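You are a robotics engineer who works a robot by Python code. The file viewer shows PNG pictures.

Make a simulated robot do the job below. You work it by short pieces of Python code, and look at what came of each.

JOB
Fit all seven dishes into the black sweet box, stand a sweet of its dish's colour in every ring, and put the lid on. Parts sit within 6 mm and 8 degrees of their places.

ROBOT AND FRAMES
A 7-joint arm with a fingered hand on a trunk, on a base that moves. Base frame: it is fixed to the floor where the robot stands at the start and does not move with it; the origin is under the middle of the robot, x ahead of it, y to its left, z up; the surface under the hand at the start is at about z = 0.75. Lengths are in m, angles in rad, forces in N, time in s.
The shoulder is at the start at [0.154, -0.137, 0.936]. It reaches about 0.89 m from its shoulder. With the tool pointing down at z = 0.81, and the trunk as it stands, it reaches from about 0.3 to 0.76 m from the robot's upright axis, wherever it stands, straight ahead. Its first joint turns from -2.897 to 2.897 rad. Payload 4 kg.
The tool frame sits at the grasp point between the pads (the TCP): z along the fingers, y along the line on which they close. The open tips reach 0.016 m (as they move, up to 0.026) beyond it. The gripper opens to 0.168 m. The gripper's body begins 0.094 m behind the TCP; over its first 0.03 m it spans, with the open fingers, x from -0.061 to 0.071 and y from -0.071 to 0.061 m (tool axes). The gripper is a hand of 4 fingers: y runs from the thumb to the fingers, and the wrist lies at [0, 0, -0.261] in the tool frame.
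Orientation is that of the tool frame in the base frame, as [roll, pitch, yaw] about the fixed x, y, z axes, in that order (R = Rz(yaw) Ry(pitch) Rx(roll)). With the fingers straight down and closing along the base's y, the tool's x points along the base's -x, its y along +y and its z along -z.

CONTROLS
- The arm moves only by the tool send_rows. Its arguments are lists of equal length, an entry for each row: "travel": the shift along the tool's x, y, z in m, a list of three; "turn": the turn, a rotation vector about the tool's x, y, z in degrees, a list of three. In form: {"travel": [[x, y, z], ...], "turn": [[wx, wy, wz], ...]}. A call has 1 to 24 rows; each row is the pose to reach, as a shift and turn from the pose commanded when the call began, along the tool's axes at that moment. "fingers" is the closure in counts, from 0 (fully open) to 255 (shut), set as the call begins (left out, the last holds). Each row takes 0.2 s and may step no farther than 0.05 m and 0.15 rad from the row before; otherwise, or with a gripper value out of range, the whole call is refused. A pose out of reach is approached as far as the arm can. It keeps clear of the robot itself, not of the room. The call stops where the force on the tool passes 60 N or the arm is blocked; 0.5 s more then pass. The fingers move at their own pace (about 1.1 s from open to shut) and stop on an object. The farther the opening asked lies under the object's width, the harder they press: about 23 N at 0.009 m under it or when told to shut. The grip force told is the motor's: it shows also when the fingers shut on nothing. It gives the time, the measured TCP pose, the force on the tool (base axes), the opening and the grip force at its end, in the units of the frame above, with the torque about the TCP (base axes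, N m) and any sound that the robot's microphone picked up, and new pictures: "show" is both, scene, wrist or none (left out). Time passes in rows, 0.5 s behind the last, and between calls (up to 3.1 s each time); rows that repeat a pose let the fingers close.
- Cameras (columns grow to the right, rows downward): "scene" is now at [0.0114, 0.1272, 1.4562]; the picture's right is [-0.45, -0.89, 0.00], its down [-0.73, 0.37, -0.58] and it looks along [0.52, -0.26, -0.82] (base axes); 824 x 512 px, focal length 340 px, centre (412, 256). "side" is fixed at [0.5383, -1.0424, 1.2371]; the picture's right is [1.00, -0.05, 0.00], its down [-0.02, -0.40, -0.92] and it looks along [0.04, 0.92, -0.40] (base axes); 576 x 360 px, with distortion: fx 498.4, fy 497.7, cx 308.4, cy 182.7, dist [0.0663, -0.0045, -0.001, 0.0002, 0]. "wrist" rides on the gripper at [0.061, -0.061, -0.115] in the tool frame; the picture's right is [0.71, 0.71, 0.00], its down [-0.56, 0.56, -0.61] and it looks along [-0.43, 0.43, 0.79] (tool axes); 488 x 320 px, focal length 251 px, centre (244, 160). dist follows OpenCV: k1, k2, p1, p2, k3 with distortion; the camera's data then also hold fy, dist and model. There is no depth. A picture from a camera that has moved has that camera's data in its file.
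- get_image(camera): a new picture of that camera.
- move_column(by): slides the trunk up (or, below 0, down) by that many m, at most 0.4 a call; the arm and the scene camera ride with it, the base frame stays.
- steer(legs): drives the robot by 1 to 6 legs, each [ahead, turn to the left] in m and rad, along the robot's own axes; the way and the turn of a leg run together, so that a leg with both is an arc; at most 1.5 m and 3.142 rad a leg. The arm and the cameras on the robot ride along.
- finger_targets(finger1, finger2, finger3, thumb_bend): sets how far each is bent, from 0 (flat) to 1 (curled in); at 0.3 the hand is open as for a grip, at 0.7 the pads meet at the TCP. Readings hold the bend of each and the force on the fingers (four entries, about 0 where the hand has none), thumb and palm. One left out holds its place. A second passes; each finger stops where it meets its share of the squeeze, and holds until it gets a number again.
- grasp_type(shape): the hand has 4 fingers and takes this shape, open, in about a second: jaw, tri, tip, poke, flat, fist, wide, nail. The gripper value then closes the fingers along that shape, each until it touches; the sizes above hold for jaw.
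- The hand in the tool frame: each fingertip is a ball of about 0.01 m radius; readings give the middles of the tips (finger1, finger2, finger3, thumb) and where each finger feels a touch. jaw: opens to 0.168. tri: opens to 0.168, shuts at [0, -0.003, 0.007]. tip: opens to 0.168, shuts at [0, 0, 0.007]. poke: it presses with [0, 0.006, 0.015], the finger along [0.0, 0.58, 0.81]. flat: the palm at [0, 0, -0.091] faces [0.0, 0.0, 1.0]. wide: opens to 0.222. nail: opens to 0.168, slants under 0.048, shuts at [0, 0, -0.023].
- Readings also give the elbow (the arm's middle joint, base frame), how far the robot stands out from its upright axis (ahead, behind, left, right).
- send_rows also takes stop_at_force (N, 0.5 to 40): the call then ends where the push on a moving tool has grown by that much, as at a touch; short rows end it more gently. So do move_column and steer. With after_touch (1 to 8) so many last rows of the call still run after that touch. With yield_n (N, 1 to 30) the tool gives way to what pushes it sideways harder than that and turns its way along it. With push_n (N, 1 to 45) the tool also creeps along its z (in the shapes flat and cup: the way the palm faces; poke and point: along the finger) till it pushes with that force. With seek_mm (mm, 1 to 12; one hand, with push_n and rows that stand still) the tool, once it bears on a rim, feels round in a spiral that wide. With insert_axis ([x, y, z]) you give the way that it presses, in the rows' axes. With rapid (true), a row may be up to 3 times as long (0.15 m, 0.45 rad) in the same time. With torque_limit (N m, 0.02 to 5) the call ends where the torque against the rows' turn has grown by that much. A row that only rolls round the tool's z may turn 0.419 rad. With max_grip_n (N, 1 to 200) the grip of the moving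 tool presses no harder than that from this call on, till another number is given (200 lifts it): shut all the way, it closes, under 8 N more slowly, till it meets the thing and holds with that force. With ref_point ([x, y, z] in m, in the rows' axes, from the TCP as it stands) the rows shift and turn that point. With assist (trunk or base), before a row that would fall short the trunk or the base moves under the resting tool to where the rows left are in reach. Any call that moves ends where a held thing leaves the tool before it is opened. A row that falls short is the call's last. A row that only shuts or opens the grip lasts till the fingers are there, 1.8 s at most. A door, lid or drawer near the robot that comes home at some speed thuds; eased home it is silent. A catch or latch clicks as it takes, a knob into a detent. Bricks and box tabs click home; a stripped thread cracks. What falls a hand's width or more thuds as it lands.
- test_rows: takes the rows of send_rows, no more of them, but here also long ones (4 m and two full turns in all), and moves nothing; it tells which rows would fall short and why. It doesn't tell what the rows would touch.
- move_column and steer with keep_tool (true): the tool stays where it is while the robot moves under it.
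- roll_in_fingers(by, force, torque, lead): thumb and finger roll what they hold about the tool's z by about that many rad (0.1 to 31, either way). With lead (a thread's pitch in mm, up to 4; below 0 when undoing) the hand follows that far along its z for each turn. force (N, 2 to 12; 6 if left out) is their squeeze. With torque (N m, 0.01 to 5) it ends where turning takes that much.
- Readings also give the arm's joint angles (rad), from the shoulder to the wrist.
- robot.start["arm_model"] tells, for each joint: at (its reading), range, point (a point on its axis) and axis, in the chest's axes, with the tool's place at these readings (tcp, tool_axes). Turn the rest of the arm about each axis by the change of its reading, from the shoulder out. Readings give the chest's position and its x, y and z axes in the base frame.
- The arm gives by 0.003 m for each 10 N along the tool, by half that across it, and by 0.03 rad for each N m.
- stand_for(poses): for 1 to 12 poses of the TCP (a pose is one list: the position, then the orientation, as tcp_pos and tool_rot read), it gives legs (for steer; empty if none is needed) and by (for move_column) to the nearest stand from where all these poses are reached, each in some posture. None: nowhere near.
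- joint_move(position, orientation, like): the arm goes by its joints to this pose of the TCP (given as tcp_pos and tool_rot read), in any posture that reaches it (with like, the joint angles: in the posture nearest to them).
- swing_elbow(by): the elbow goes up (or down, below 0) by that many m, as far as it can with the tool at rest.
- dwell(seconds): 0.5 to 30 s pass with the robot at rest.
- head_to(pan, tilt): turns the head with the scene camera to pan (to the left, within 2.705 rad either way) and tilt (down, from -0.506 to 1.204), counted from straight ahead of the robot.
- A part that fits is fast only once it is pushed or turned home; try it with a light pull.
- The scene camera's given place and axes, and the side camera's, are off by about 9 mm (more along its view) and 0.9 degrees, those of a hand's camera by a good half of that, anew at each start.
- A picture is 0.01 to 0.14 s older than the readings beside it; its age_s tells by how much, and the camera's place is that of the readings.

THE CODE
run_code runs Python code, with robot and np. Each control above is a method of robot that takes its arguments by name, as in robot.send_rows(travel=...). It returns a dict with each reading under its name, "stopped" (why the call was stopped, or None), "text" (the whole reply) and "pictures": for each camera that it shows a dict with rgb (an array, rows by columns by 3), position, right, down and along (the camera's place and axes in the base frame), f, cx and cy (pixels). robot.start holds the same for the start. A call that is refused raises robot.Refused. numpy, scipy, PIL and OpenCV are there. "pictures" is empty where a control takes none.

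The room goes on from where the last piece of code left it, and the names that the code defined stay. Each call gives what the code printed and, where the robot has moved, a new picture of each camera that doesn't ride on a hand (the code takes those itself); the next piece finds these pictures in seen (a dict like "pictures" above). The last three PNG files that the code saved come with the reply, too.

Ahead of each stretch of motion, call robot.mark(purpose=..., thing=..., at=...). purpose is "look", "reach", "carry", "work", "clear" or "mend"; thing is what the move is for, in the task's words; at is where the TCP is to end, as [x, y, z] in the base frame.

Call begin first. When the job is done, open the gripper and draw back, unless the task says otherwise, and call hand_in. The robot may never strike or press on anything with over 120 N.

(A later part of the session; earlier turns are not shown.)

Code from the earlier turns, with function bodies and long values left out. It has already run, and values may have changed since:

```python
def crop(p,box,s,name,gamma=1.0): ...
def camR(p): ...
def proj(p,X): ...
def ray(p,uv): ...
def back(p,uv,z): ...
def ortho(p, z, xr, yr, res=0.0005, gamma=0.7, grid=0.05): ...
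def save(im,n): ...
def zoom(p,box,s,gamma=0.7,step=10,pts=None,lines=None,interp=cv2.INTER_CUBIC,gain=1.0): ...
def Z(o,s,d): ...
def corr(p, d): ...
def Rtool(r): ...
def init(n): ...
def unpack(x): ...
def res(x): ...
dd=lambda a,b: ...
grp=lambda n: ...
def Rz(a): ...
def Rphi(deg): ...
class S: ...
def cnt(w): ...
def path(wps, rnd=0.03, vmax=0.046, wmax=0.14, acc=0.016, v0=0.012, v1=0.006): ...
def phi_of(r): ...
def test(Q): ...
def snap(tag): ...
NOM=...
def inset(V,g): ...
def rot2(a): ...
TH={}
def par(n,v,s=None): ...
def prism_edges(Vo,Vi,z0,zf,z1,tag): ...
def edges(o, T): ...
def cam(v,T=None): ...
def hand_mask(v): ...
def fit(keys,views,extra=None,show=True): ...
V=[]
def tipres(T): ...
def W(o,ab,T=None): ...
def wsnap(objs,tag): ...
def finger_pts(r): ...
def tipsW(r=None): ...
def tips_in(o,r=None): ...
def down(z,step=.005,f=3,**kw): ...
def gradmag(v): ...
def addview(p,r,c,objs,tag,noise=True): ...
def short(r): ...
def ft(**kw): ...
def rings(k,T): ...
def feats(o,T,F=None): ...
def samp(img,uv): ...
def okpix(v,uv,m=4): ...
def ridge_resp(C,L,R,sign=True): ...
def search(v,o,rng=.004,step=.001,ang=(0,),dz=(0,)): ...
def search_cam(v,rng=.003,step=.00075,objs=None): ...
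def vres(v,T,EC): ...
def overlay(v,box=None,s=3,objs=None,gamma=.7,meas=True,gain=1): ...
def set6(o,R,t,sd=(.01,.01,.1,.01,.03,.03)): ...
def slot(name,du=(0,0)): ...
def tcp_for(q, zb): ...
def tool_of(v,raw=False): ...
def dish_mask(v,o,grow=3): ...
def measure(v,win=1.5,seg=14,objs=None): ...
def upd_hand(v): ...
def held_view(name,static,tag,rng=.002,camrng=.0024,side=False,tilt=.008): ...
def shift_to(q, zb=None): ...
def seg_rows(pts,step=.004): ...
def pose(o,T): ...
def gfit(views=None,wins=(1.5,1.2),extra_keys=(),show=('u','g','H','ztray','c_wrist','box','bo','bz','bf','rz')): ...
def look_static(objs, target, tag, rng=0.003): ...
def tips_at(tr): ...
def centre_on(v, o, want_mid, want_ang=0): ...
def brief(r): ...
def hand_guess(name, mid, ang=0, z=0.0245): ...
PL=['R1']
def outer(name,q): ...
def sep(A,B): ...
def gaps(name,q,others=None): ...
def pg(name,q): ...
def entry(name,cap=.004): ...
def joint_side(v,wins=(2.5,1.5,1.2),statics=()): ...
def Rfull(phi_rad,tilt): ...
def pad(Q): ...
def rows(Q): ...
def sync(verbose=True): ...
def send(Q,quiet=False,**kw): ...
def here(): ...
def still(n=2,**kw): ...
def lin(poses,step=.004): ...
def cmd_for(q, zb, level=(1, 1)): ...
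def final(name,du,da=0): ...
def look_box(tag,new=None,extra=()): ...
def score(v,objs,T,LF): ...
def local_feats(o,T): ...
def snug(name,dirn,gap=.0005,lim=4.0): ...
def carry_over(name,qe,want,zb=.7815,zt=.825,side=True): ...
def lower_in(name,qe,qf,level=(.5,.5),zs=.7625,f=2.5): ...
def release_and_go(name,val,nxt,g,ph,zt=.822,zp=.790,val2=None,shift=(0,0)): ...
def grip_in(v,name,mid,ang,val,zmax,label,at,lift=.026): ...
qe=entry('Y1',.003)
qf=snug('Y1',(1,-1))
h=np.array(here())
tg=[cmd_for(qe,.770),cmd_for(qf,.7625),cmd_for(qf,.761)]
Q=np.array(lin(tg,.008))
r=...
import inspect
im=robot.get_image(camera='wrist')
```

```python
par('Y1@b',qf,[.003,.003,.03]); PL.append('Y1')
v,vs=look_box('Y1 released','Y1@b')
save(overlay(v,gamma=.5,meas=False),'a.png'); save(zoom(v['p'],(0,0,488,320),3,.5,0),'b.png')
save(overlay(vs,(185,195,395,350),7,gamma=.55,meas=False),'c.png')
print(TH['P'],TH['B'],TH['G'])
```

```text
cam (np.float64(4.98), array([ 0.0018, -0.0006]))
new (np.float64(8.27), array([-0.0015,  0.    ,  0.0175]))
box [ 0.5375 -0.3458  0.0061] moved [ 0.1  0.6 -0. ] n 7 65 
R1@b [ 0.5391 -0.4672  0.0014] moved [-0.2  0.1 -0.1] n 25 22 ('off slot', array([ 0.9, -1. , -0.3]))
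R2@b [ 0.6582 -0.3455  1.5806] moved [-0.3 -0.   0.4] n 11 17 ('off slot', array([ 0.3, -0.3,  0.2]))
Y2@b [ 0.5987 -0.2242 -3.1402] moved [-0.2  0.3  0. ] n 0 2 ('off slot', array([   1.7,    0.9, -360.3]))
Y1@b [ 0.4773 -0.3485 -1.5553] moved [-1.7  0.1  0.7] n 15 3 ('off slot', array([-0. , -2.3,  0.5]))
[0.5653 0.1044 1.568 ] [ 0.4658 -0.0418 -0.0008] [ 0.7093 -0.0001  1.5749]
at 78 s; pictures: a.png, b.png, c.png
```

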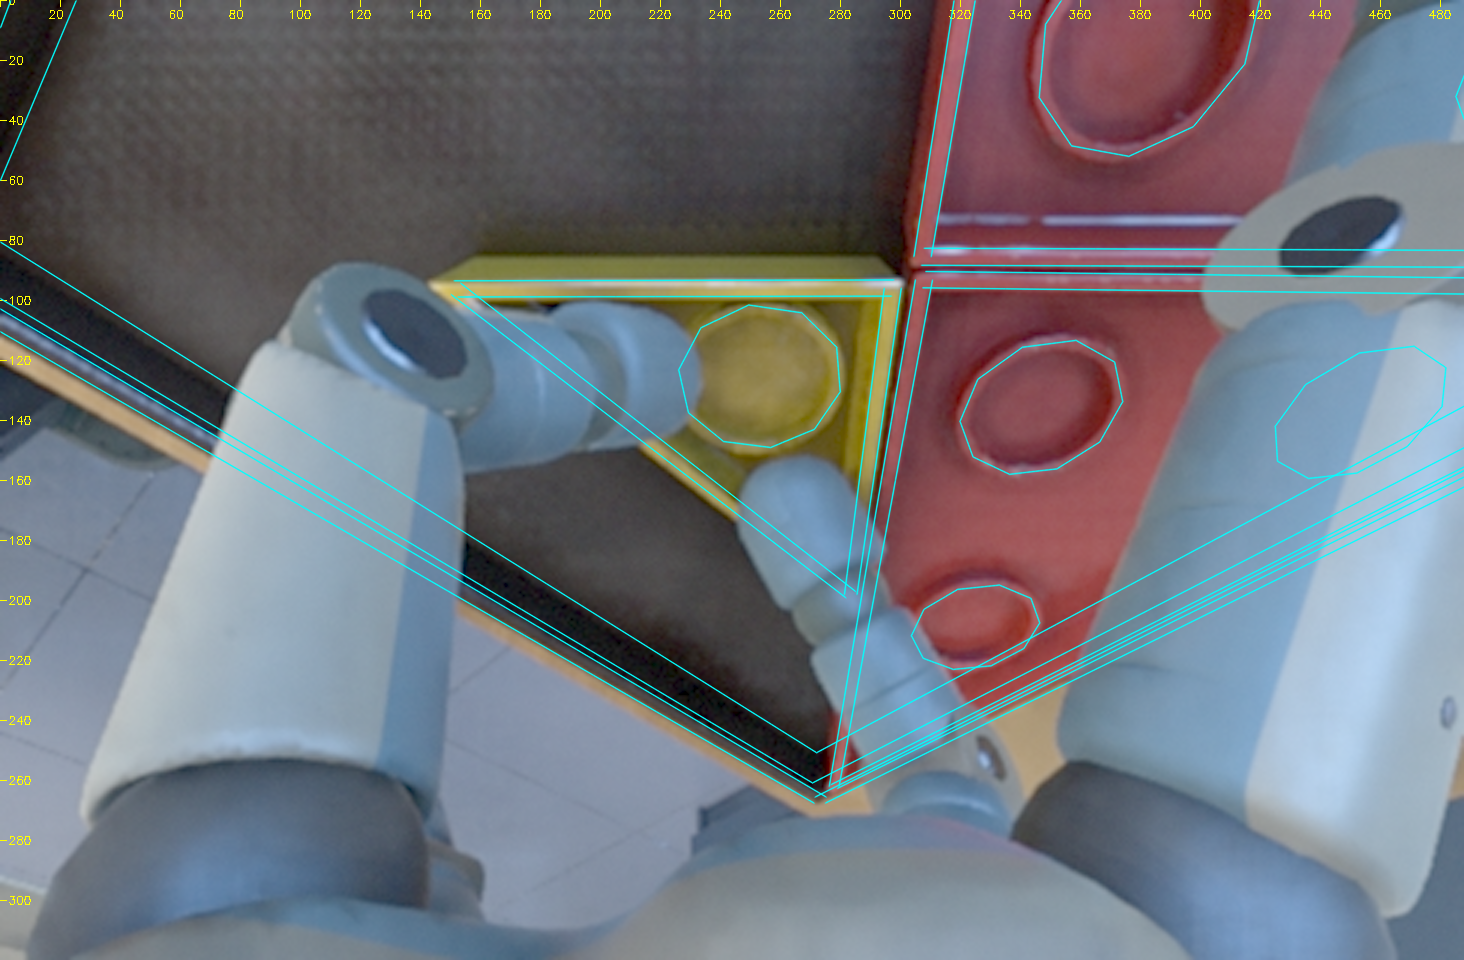

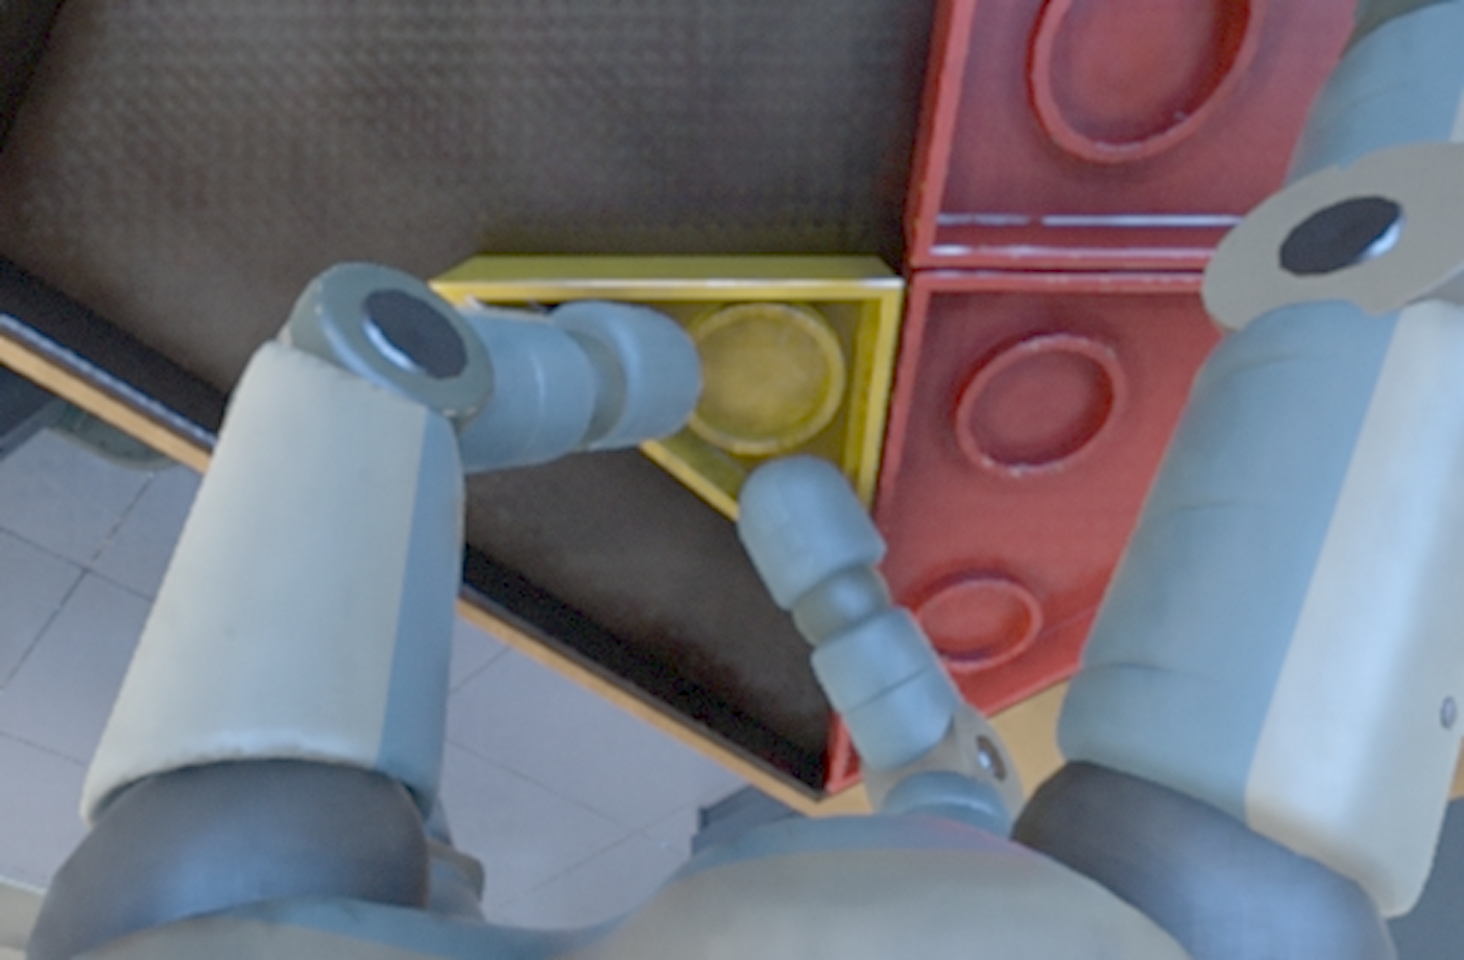

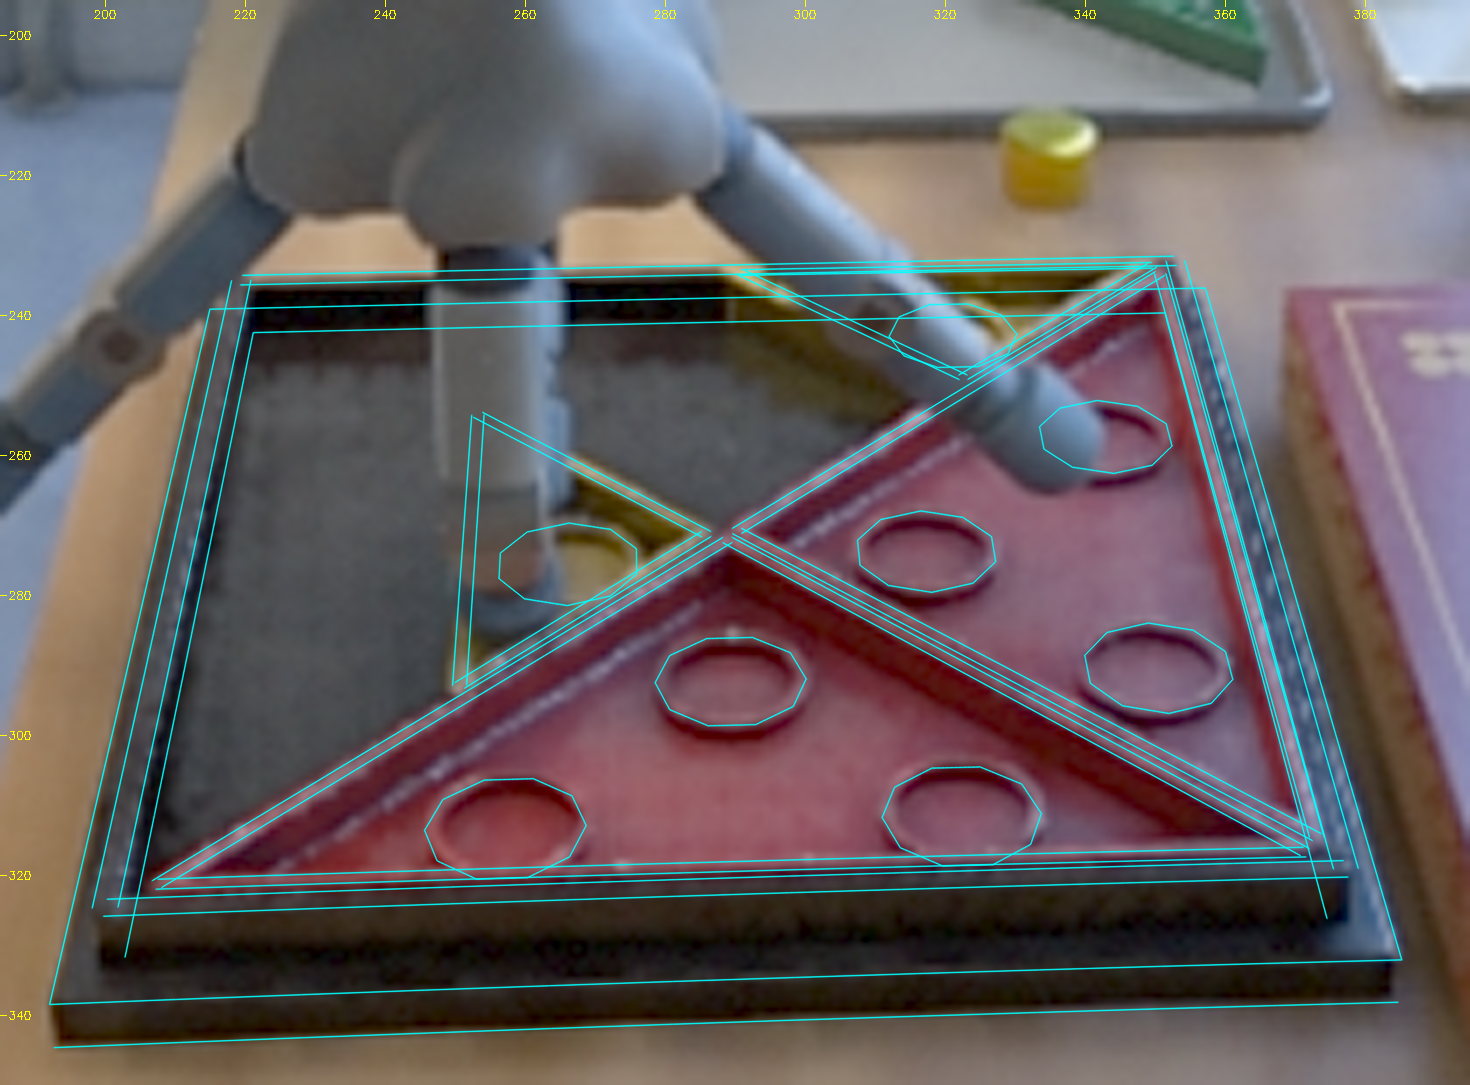

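```python
for p_,ph_,r in S.log:
    f=r['finger forces']; t=np.array(r['fingertips'])
    print(r['clock'],np.round(r['tcp_pos'],3).tolist(),r['shape'],'w',r['gripper_width'],'gf',r['gripper_force'],'b',r['bend'],'ff',f[:3]+f[4:5],'y',t[1,1],t[3,1],'z',t[1,2],t[3,2],(r['stopped'] or '')[:25])
print(NOM)
```

```text
3.5 [0.478, 0.219, 0.834] jaw w 0.1681 gf 0.1 b [0.3, 0.3, 0.3, 0.3] ff [0.0, 0.0, 0.0, 0.0] y 0.093 -0.0928 z 0.0072 0.0072 
5.0 [0.477, 0.219, 0.799] jaw w 0.0728 gf 0.0 b [0.51, 0.51, 0.51, 0.54] ff [0.1, 0.0, 0.0, 0.0] y 0.0478 -0.0431 z 0.0067 0.0063 
8.3 [0.428, 0.191, 0.787] fingers w 0.1277 gf 0.0 b [0.37, 0.37, 0.37, 0.1] ff [0.0, 0.0, 0.0, 0.1] y 0.0788 -0.1172 z 0.0073 -0.0078 
9.8 [0.428, 0.192, 0.777] fingers w 0.1277 gf 1.4 b [0.37, 0.38, 0.37, 0.1] ff [0.0, 2.2, 0.0, 0.0] y 0.0771 -0.1172 z 0.0076 -0.0078 stopped in row 5: the for
12.3 [0.428, 0.192, 0.774] fingers w 0.1277 gf 0.6 b [0.37, 0.35, 0.37, 0.1] ff [0.1, 2.0, 0.2, 0.0] y 0.0825 -0.1172 z 0.0083 -0.0078 stopped in row 3: the for
14.7 [0.429, 0.191, 0.773] fingers w 0.1335 gf 5.7 b [0.32, 0.33, 0.33, 0.1] ff [4.8, 3.1, 3.7, 0.0] y 0.0883 -0.1172 z 0.0068 -0.0078 stopped in row 3: the for
17.8 [0.43, 0.191, 0.8] fingers w 0.1333 gf 14.0 b [0.32, 0.32, 0.32, 0.1] ff [10.3, 8.9, 9.0, 0.0] y 0.0883 -0.1172 z 0.0109 -0.0078 
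21.8 [0.535, -0.456, 0.813] fingers w 0.1339 gf 14.6 b [0.32, 0.32, 0.32, 0.1] ff [12.3, 7.4, 10.0, 0.1] y 0.0893 -0.1172 z 0.0091 -0.0078 
22.8 [0.539, -0.454, 0.801] fingers w 0.1339 gf 14.9 b [0.32, 0.32, 0.32, 0.1] ff [12.3, 7.4, 9.9, 0.0] y 0.0893 -0.1172 z 0.0091 -0.0078 
24.9 [0.539, -0.456, 0.784] fingers w 0.134 gf 19.2 b [0.32, 0.32, 0.32, 0.1] ff [15.2, 9.6, 13.5, 0.1] y 0.0893 -0.1172 z 0.0091 -0.0078 stopped in row 8: the for
28.1 [0.538, -0.458, 0.787] jaw w 0.1393 gf 0.1 b [0.38, 0.37, 0.38, 0.37] ff [1.8, 1.7, 1.0, 0.0] y 0.0777 -0.0787 z 0.0071 0.0074 
29.8 [0.54, -0.446, 0.838] jaw w 0.1415 gf 0.1 b [0.36, 0.36, 0.36, 0.37] ff [0.0, 0.0, 0.0, 0.0] y 0.0791 -0.0809 z 0.0071 0.0068 
35.0 [0.688, 0.218, 0.79] tip w 0.1373 gf 0.0 b [0.05, 0.37, 0.04, 0.37] ff [0.0, 0.0, 0.1, 0.0] y 0.0782 -0.0781 z 0.0053 0.0062 
37.3 [0.698, 0.22, 0.774] tip w 0.1372 gf 0.0 b [0.05, 0.37, 0.04, 0.37] ff [0.1, 0.3, 0.1, 0.5] y 0.0782 -0.0789 z 0.0053 0.0069 stopped in row 9: the for
40.1 [0.695, 0.221, 0.801] fingers w 0.1445 gf 13.8 b [0.05, 0.37, 0.0, 0.25] ff [0.0, 12.8, 0.0, 15.4] y 0.0784 -0.0994 z 0.0087 0.0037 
43.7 [0.645, -0.331, 0.806] fingers w 0.1449 gf 14.5 b [0.05, 0.37, 0.0, 0.25] ff [0.0, 12.7, 0.0, 16.1] y 0.0774 -0.1003 z 0.0088 0.0038 
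46.3 [0.648, -0.336, 0.784] fingers w 0.145 gf 15.1 b [0.05, 0.37, 0.0, 0.25] ff [0.0, 13.3, 0.0, 16.5] y 0.0774 -0.1003 z 0.0088 0.0038 stopped in row 10: the fo
47.3 [0.646, -0.346, 0.786] tip w 0.1324 gf 0.1 b [0.08, 0.43, 0.07, 0.37] ff [0.1, 0.0, 1.4, 1.8] y 0.0649 -0.0744 z 0.0092 0.0087 
48.9 [0.63, -0.323, 0.84] tip w 0.1406 gf 0.1 b [0.05, 0.36, 0.04, 0.37] ff [0.1, 0.0, 0.0, 0.1] y 0.0799 -0.0789 z 0.0072 0.0065 
52.7 [0.565, 0.305, 0.789] tip w 0.0305 gf 0.1 b [0.05, 0.63, 0.04, 0.63] ff [0.0, 0.0, 0.0, 0.1] y 0.0234 -0.0238 z 0.006 0.0068 
54.6 [0.567, 0.304, 0.775] tip w 0.0315 gf 0.0 b [0.05, 0.63, 0.04, 0.62] ff [0.1, 0.1, 0.0, 0.4] y 0.0234 -0.0241 z 0.006 0.0055 stopped in row 7: the for
56.3 [0.566, 0.303, 0.776] tip w 0.0479 gf 1.2 b [0.12, 0.62, 0.14, 0.58] ff [0.1, 4.7, 0.0, 4.5] y 0.0268 -0.0316 z 0.0044 0.0049 
57.7 [0.568, 0.301, 0.801] tip w 0.0475 gf 0.8 b [0.06, 0.62, 0.06, 0.59] ff [0.0, 5.4, 0.0, 5.0] y 0.028 -0.0321 z 0.0054 0.0057 
61.2 [0.589, -0.24, 0.808] tip w 0.0474 gf 0.3 b [0.06, 0.62, 0.06, 0.59] ff [0.0, 4.7, 0.1, 4.6] y 0.028 -0.0321 z 0.0054 0.0057 
64.4 [0.6, -0.238, 0.785] tip w 0.0473 gf 0.5 b [0.06, 0.62, 0.06, 0.59] ff [0.1, 5.0, 0.0, 5.6] y 0.028 -0.0321 z 0.0054 0.0057 stopped in row 14: the fo
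65.6 [0.601, -0.238, 0.785] tip w 0.0283 gf 19.2 b [0.1, 0.72, 0.1, 0.64] ff [0.0, 0.0, 0.0, 0.0] y 0.0101 -0.0162 z 0.0004 0.0021 stopped in row 3: the hel
67.7 [0.579, -0.077, 0.789] tip w 0.0328 gf 0.0 b [0.05, 0.62, 0.05, 0.62] ff [0.1, 0.0, 0.1, 0.1] y 0.0259 -0.0254 z 0.0072 0.0071 
69.6 [0.577, -0.076, 0.775] tip w 0.0331 gf 0.2 b [0.05, 0.62, 0.05, 0.62] ff [0.0, 0.1, 0.1, 0.7] y 0.0259 -0.0254 z 0.0072 0.0071 stopped in row 7: the for
71.1 [0.577, -0.077, 0.776] tip w 0.0484 gf 0.0 b [0.05, 0.61, 0.05, 0.58] ff [0.1, 13.4, 0.0, 13.2] y 0.0282 -0.0328 z 0.0041 0.0056 
72.6 [0.576, -0.075, 0.8] tip w 0.0451 gf 0.1 b [0.05, 0.6, 0.05, 0.59] ff [0.0, 21.9, 0.1, 22.6] y 0.0291 -0.0318 z 0.0064 0.0071 
76.1 [0.485, -0.345, 0.807] tip w 0.0477 gf 0.1 b [0.05, 0.6, 0.05, 0.58] ff [0.1, 42.4, 0.0, 47.9] y 0.0291 -0.0325 z 0.0064 0.0054 
77.4 [0.489, -0.35, 0.787] tip w 0.0477 gf 0.0 b [0.05, 0.6, 0.05, 0.58] ff [0.0, 45.1, 0.0, 49.4] y 0.0291 -0.0325 z 0.0064 0.0054 
78.3 [0.49, -0.352, 0.785] tip w 0.033 gf 9.9 b [0.07, 0.68, 0.07, 0.63] ff [0.1, 0.0, 0.1, 0.0] y 0.0168 -0.0203 z 0.0021 0.0036 
{'L': array([[-2.,  0.],
       [ 2.,  0.],
       [ 0.,  2.]]), 'M': array([[-1.4142,  0.    ],
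       [ 1.4142,  0.    ],
       [ 0.    ,  1.4142]]), 'S': array([[-1.,  0.],
       [ 1.,  0.],
       [ 0.,  1.]]), 'Q': array([[-0.7071, -0.7071],
       [ 0.7071, -0.7071],
       [ 0.7071,  0.7071],
       [-0.7071,  0.7071]]), 'P': array([[-1.5,  0.5],
       [-0.5, -0.5],
       [ 1.5, -0.5],
       [ 0.5,  0.5]])}
at 78 s; pictures: none, as the robot has not moved
```

```python
robot.mark(purpose='clear',thing='yellow dish',at=[S.p[0],S.p[1],.812])
h=here(); h2=h.copy(); h2[2]=.812; h2[4:6]=0
r=send([h+(h2-h)*k for k in (.15,.45,.8,1)]); short(r)
if r['stopped'] is None and max(r['finger forces'])<1:
    vv=wsnap(['box']+[o+'@b' for o in PL],'Y1 left'); save(overlay(vv,gamma=.5,meas=False),'a.png')
    g=W('P',(0,0)); ph=np.degrees(TH['P'][2])-16.2-270
    robot.mark(purpose='reach',thing='purple dish',at=[g[0],g[1],.775])
    d=g[:2]-S.p[:2]; d/=np.linalg.norm(d)
    Q=path([(np.r_[S.p[:2]+d*.03,.822],S.phi,.02),(np.r_[g[:2]-d*.008,.822],ph,.03),([g[0],g[1],.790],ph)])
    r=send(Q,fingers=120); short(r)
    v=look_static(['P','B','G'],'P','P pre')
    save(overlay(v,gamma=.55),'b.png')
    save(zoom(robot.get_image(camera='side')['pictures']['side'],(185,195,395,350),7,.55),'c.png')
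```

```text
t 79.0 stop stopped in row 1: the held thing left the tool; the commande tcp [0.4896, -0.3521, 0.7848] err mm [-0.3 -1.1  0.3] phi -179.54/-179.62 F [0.0, -0.8, 0.3] w 0.0339 ff [0.0, 0.1, 0.0, 0.1]
  tips [[0.1239, 0.0, -0.0128], [0.0, 0.0247, 0.0062], [-0.124, 0.0, -0.0123], [0.0006, -0.0258, 0.0061]] bend [0.05, 0.63, 0.05, 0.62] touch None M [-0.01, 0.02, -0.01] meanF None
at 79 s; pictures: scene, side
```

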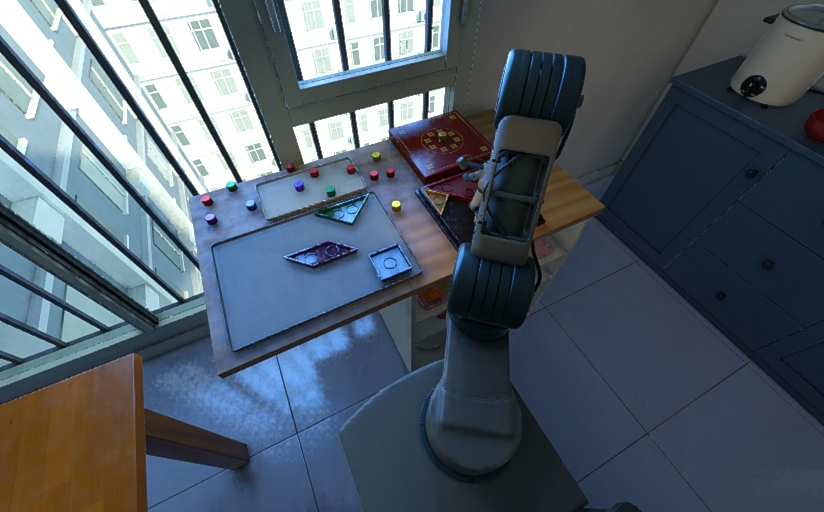

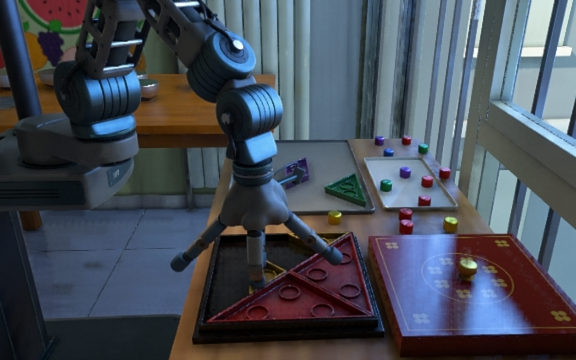

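```python
robot.mark(purpose='clear',thing='yellow dish',at=[S.p[0],S.p[1],.812])
h=here(); h2=h.copy(); h2[2]=.812; h2[4:6]=0
r=send([h+(h2-h)*k for k in (.15,.45,.8,1)]); short(r)
if r['stopped'] is None and max(r['finger forces'])<1:
    vv=wsnap(['box']+[o+'@b' for o in PL],'Y1 left'); save(overlay(vv,gamma=.5,meas=False),'a.png')
    g=W('P',(0,0)); ph=np.degrees(TH['P'][2])-16.2-270
    robot.mark(purpose='reach',thing='purple dish',at=[g[0],g[1],.775])
    d=g[:2]-S.p[:2]; d/=np.linalg.norm(d)
    Q=path([(np.r_[S.p[:2]+d*.03,.822],S.phi,.02),(np.r_[g[:2]-d*.008,.822],ph,.03),([g[0],g[1],.790],ph)])
    r=send(Q,fingers=120); short(r)
    v=look_static(['P','B','G'],'P','P pre')
    save(overlay(v,gamma=.55),'b.png')
    save(zoom(robot.get_image(camera='side')['pictures']['side'],(185,195,395,350),7,.55),'c.png')
```

```text
t 80.3 stop  tcp [0.4888, -0.3518, 0.8105] err mm [-1.1 -0.8 -1.5] phi -179.66/-179.62 F [-0.3, 0.5, 1.1] w 0.0322 ff [0.0, 0.0, 0.0, 0.1]
  tips [[0.1239, 0.0, -0.0128], [0.0, 0.0247, 0.0062], [-0.124, 0.0, -0.0123], [-0.0005, -0.0266, 0.0064]] bend [0.05, 0.63, 0.05, 0.63] touch None M [0.04, 0.03, 0.02] meanF None
t 83.4 stop  tcp [0.5669, 0.1046, 0.7896] err mm [ 1.6  0.2 -0.4] phi -196.21/-196.36 F [-0.4, 0.2, 0.1] w 0.088 ff [0.0, 0.1, 0.1, 0.0]
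  tips [[0.1239, 0.0, -0.0128], [0.0003, 0.0522, 0.0069], [-0.124, 0.0, -0.0123], [-0.0004, -0.0538, 0.0075]] bend [0.05, 0.49, 0.05, 0.49] touch None M [-0.04, 0.0, 0.02] meanF None
cam (np.float64(5.46), array([ 0.0007, -0.0023]))
P [0.5657 0.1038 1.5687] tool-cmd mm [ 0.2 -1.9 -0.1] raw [-0.7  0.4  0.4] n {'B': 7, 'P': 36}
tips in dish [[-0.0355, -0.1188, 0.0506], [-0.0516, 0.0144, 0.0308], [0.0328, 0.1195, 0.0498], [0.0505, -0.0142, 0.0301]]
at 83 s; pictures: scene, side, a.png, b.png, c.png
```

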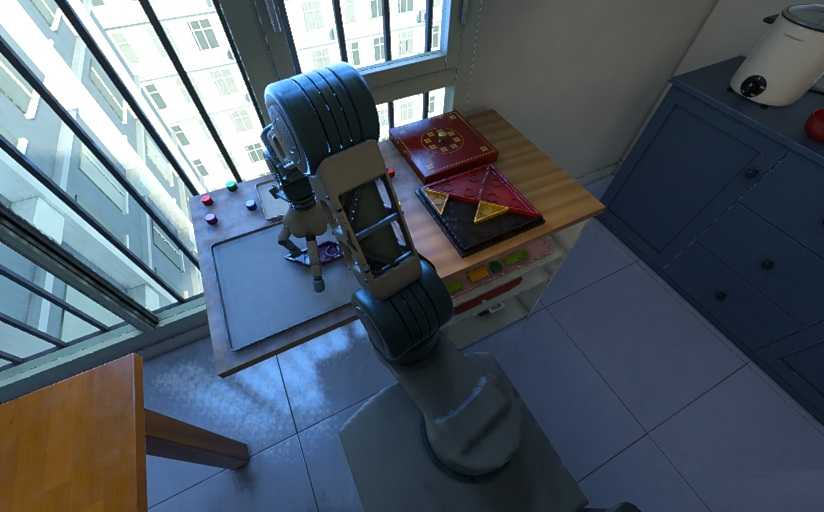

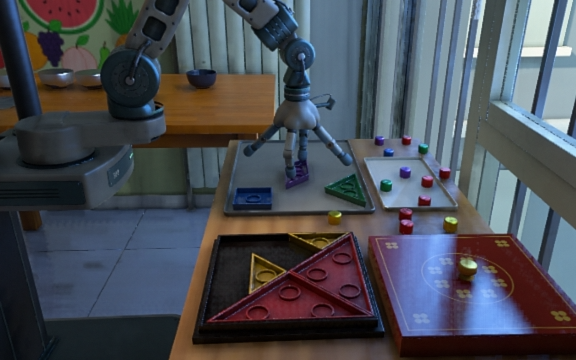

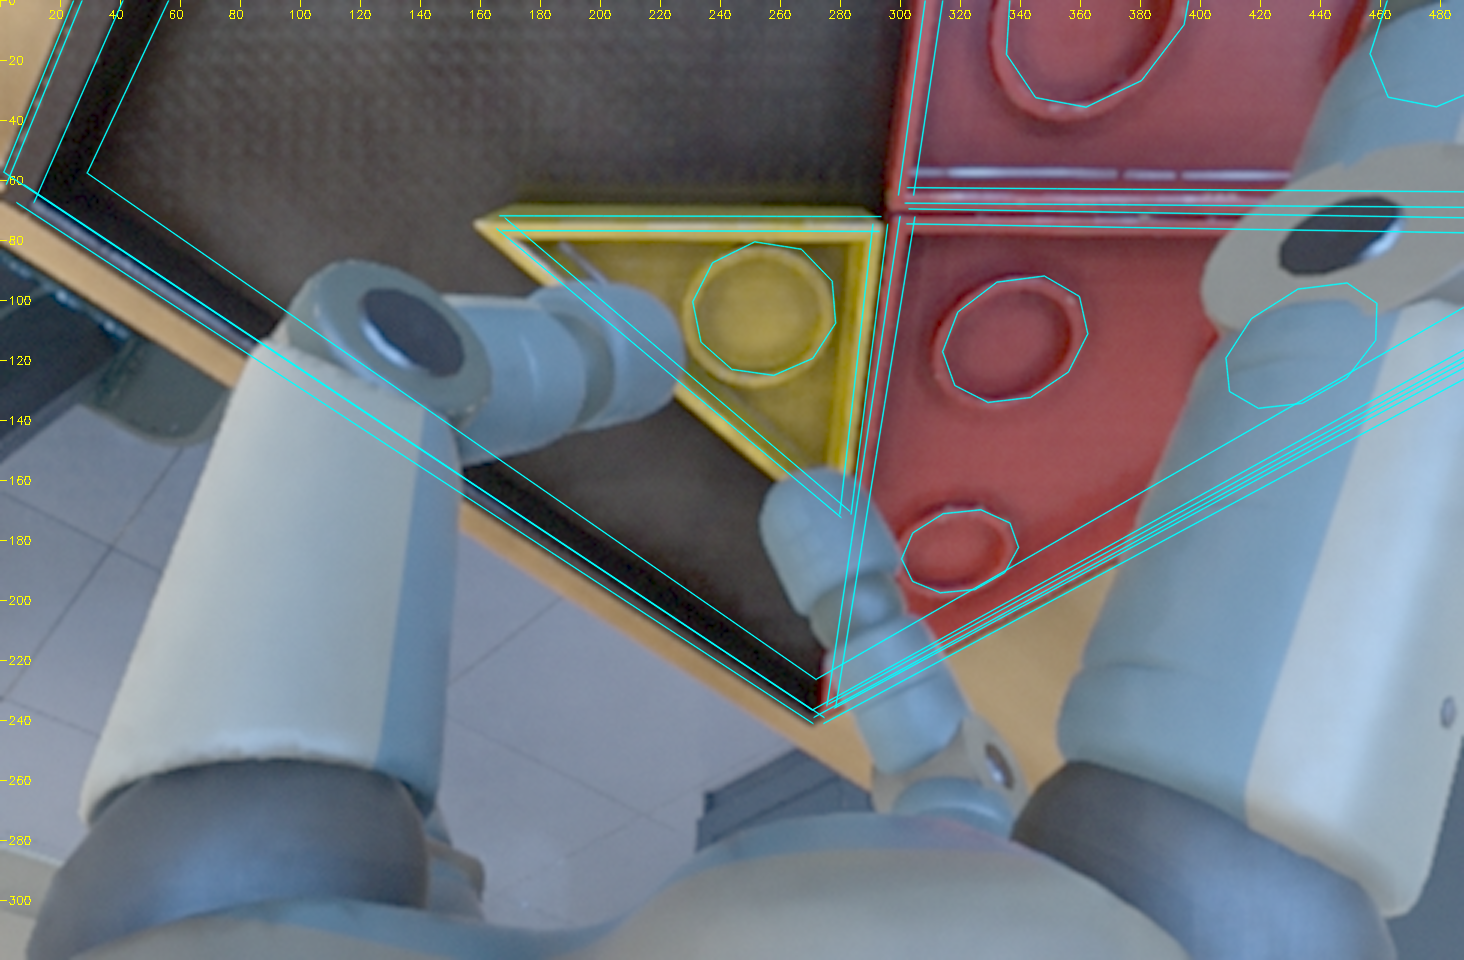

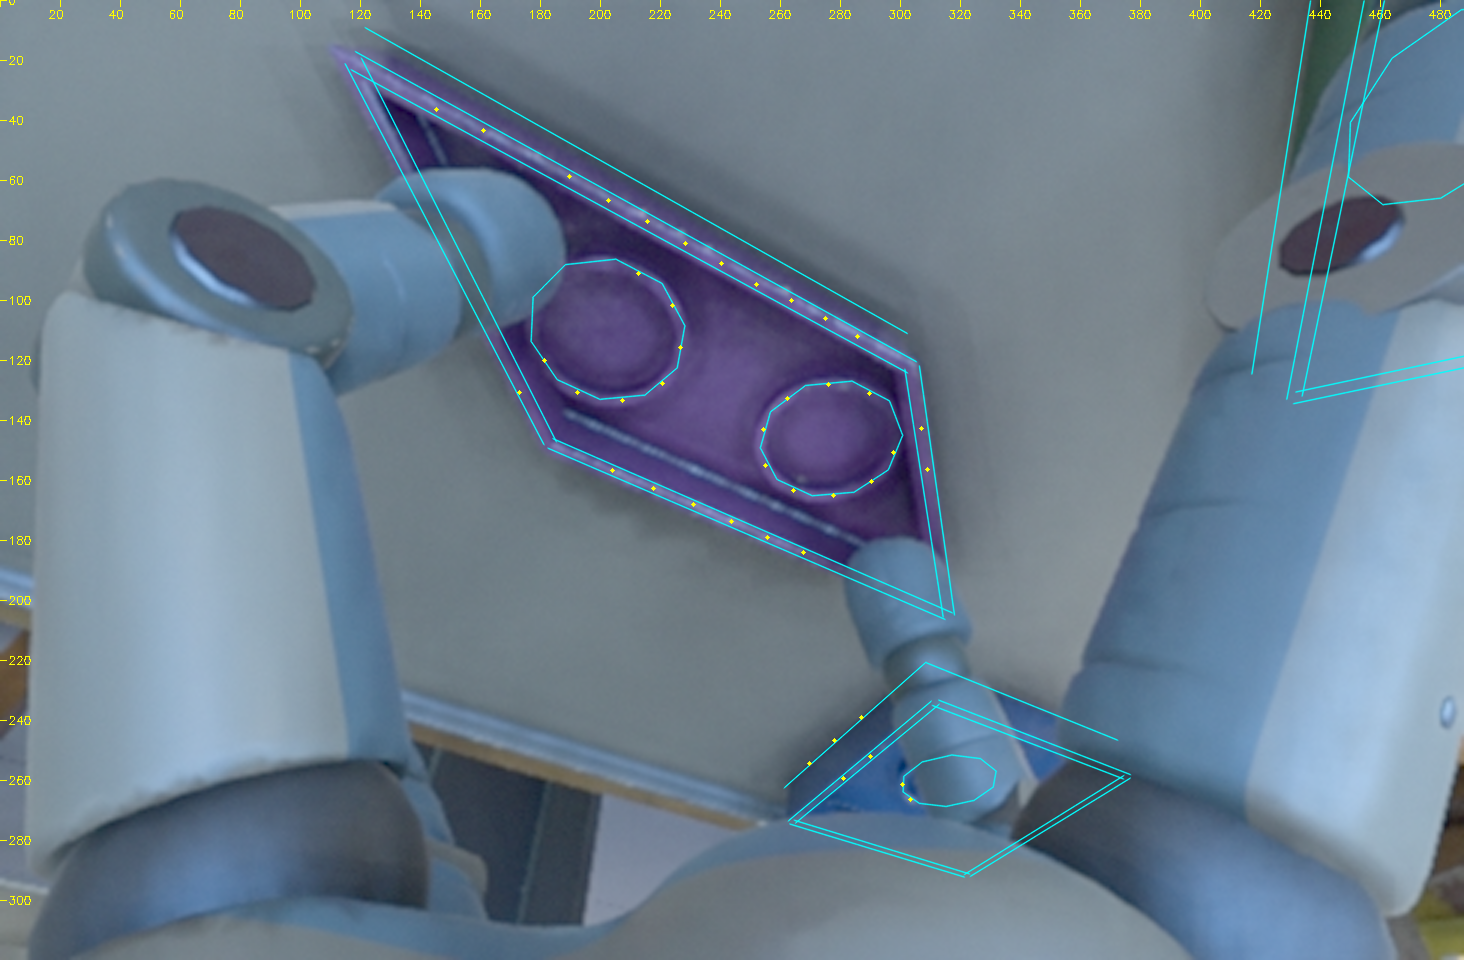

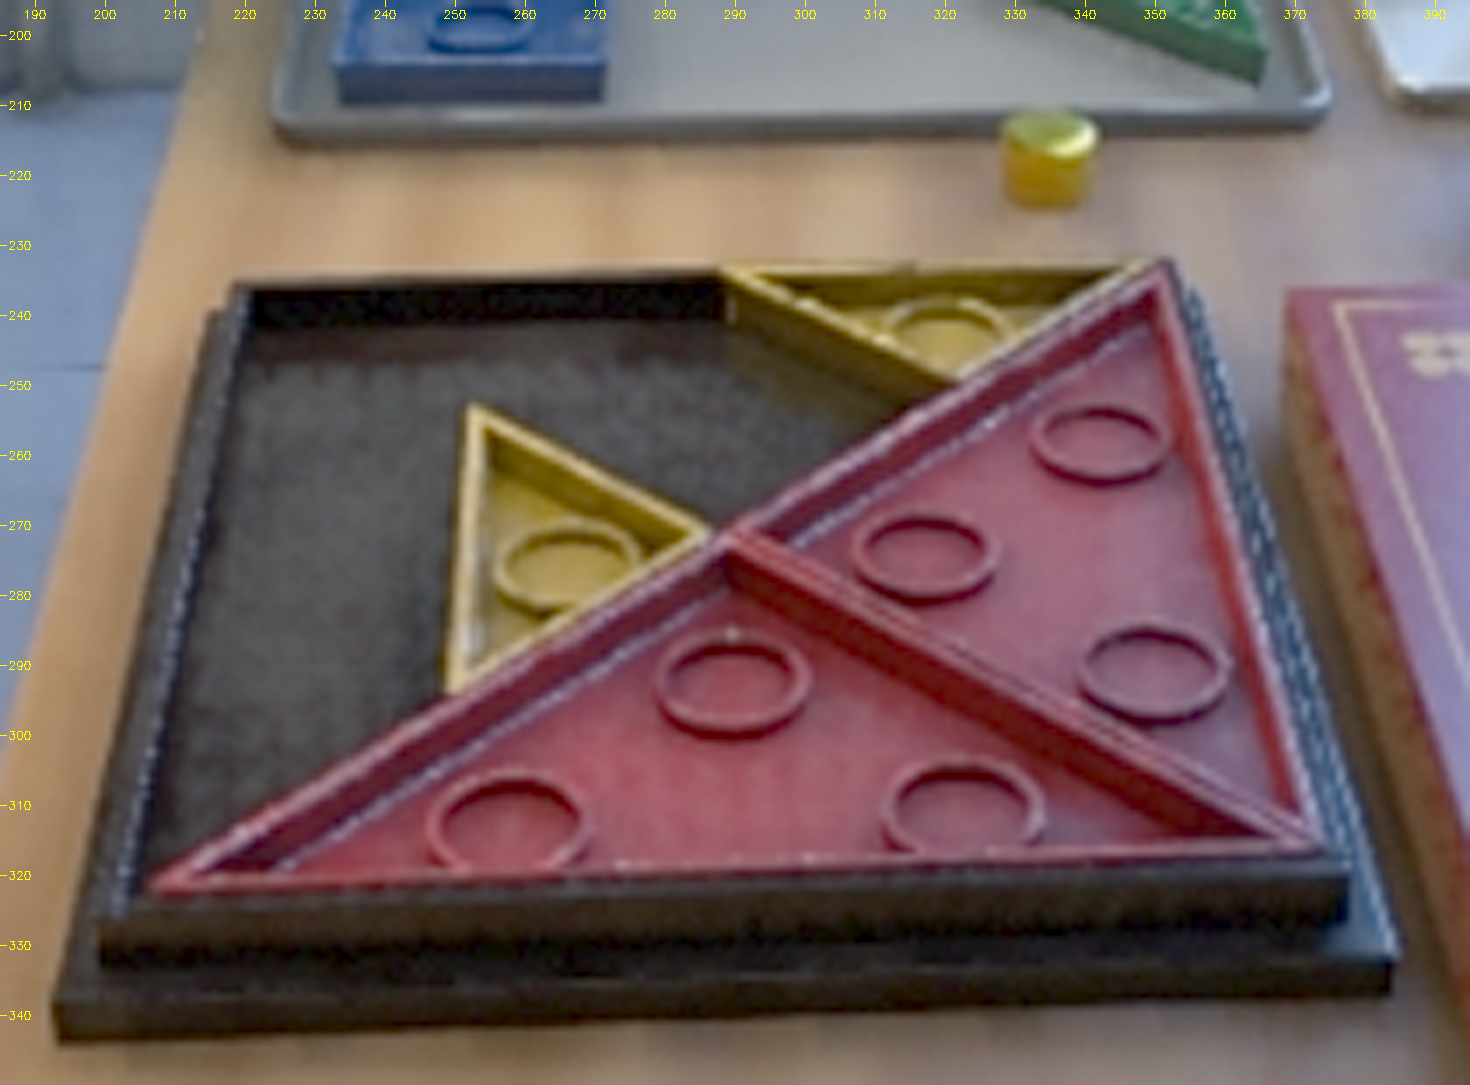

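```python
def grip_ft(v,name,mid,ang,rc,over,zmax,label,at,lift=.026):
    d,da=centre_on(v,name,mid,ang); p0=S.p+d; ph=S.phi+(da if abs(da)>.5 else 0)
    r=send(seg_rows([(p0+[0,0,-.006],ph),(np.r_[p0[:2],.766],ph)],.004),stop_at_force=3); short(r)
    if r['tcp_pos'][2]>zmax: print('stopped high'); return None
    b=lambda rr: round(.3+(.093-rr)/.208,3)
    r=ft(finger2=b(rc+over[0]),thumb_bend=b(rc+over[1])); f=r['finger forces']
    if min(f[1],f[4])<3: print('weak grip'); return None
    zh=r['tcp_pos'][2]-TH['ztray'][0]+.0005
    robot.mark(purpose='carry',thing=label,at=at)
    r=send(path([(S.p+[0,0,lift],S.phi)],vmax=.012,v0=.003,acc=.003,v1=.006)); short(r)
    return zh
sl=slot('P')
zh=grip_ft(v,'P',(0,0),-16.2,.0617,(.010,.004),.7775,'purple dish',[sl[0],sl[1],.785])
print(zh)
save(zoom(robot.get_image(camera='wrist')['pictures']['wrist'],(0,0,488,320),3,.55,0),'a.png')
save(zoom(robot.get_image(camera='side')['pictures']['side'],(230,110,380,215),9,.55),'b.png')
```

```text
shift mm [0.1 0.5] deg -0.59
t 85.1 stop stopped in row 6: the force on the tool changed by as much a tcp [0.5649, 0.1056, 0.7742] err mm [-0.8  0.8 -1.7] phi -196.67/-196.95 F [-0.9, 0.2, 2.1] w 0.0885 ff [0.1, 0.5, 0.0, 0.6]
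  tips [[0.1239, 0.0, -0.0128], [-0.0003, 0.0544, 0.0072], [-0.124, 0.0, -0.0123], [-0.0004, -0.0538, 0.0075]] bend [0.05, 0.49, 0.05, 0.49] touch [None, [0.0011, 0.0569, 0.0169], None, [0.0016, -0.057, 0.0176]] M [0.02, 0.04, 0.01] meanF None
t 86.6 stop  tcp [0.565, 0.106, 0.7739] err mm [-0.7  1.2 -2. ] phi -196.96/-196.95 F [-1.3, 0.5, 0.2] w 0.1265 ff [0.2, 11.1, 0.0, 9.8]
  tips [[0.1239, 0.0, -0.0128], [0.0002, 0.0592, 0.0068], [-0.124, 0.0, -0.0123], [0.0006, -0.0666, 0.0058]] bend [0.05, 0.46, 0.05, 0.43] touch [None, [-0.0014, 0.0642, 0.0065], None, [0.001, -0.0708, 0.0073]] M [0.07, -0.04, 0.05] meanF [-0.04, 0.1, 0.52]
t 87.9 stop  tcp [0.5665, 0.1045, 0.8002] err mm [ 0.8 -0.3 -1.7] phi -197.07/-196.95 F [-0.2, -0.5, -0.4] w 0.1265 ff [0.0, 10.7, 0.1, 9.4]
  tips [[0.1239, 0.0, -0.0128], [0.0002, 0.0592, 0.0068], [-0.124, 0.0, -0.0123], [0.0006, -0.0666, 0.0058]] bend [0.05, 0.46, 0.05, 0.43] touch [None, [-0.0011, 0.0636, 0.0072], None, [0.0012, -0.0715, 0.0073]] M [0.0, 0.01, 0.0] meanF None
0.02216983700220415
at 88 s; pictures: scene, side, a.png, b.png
```

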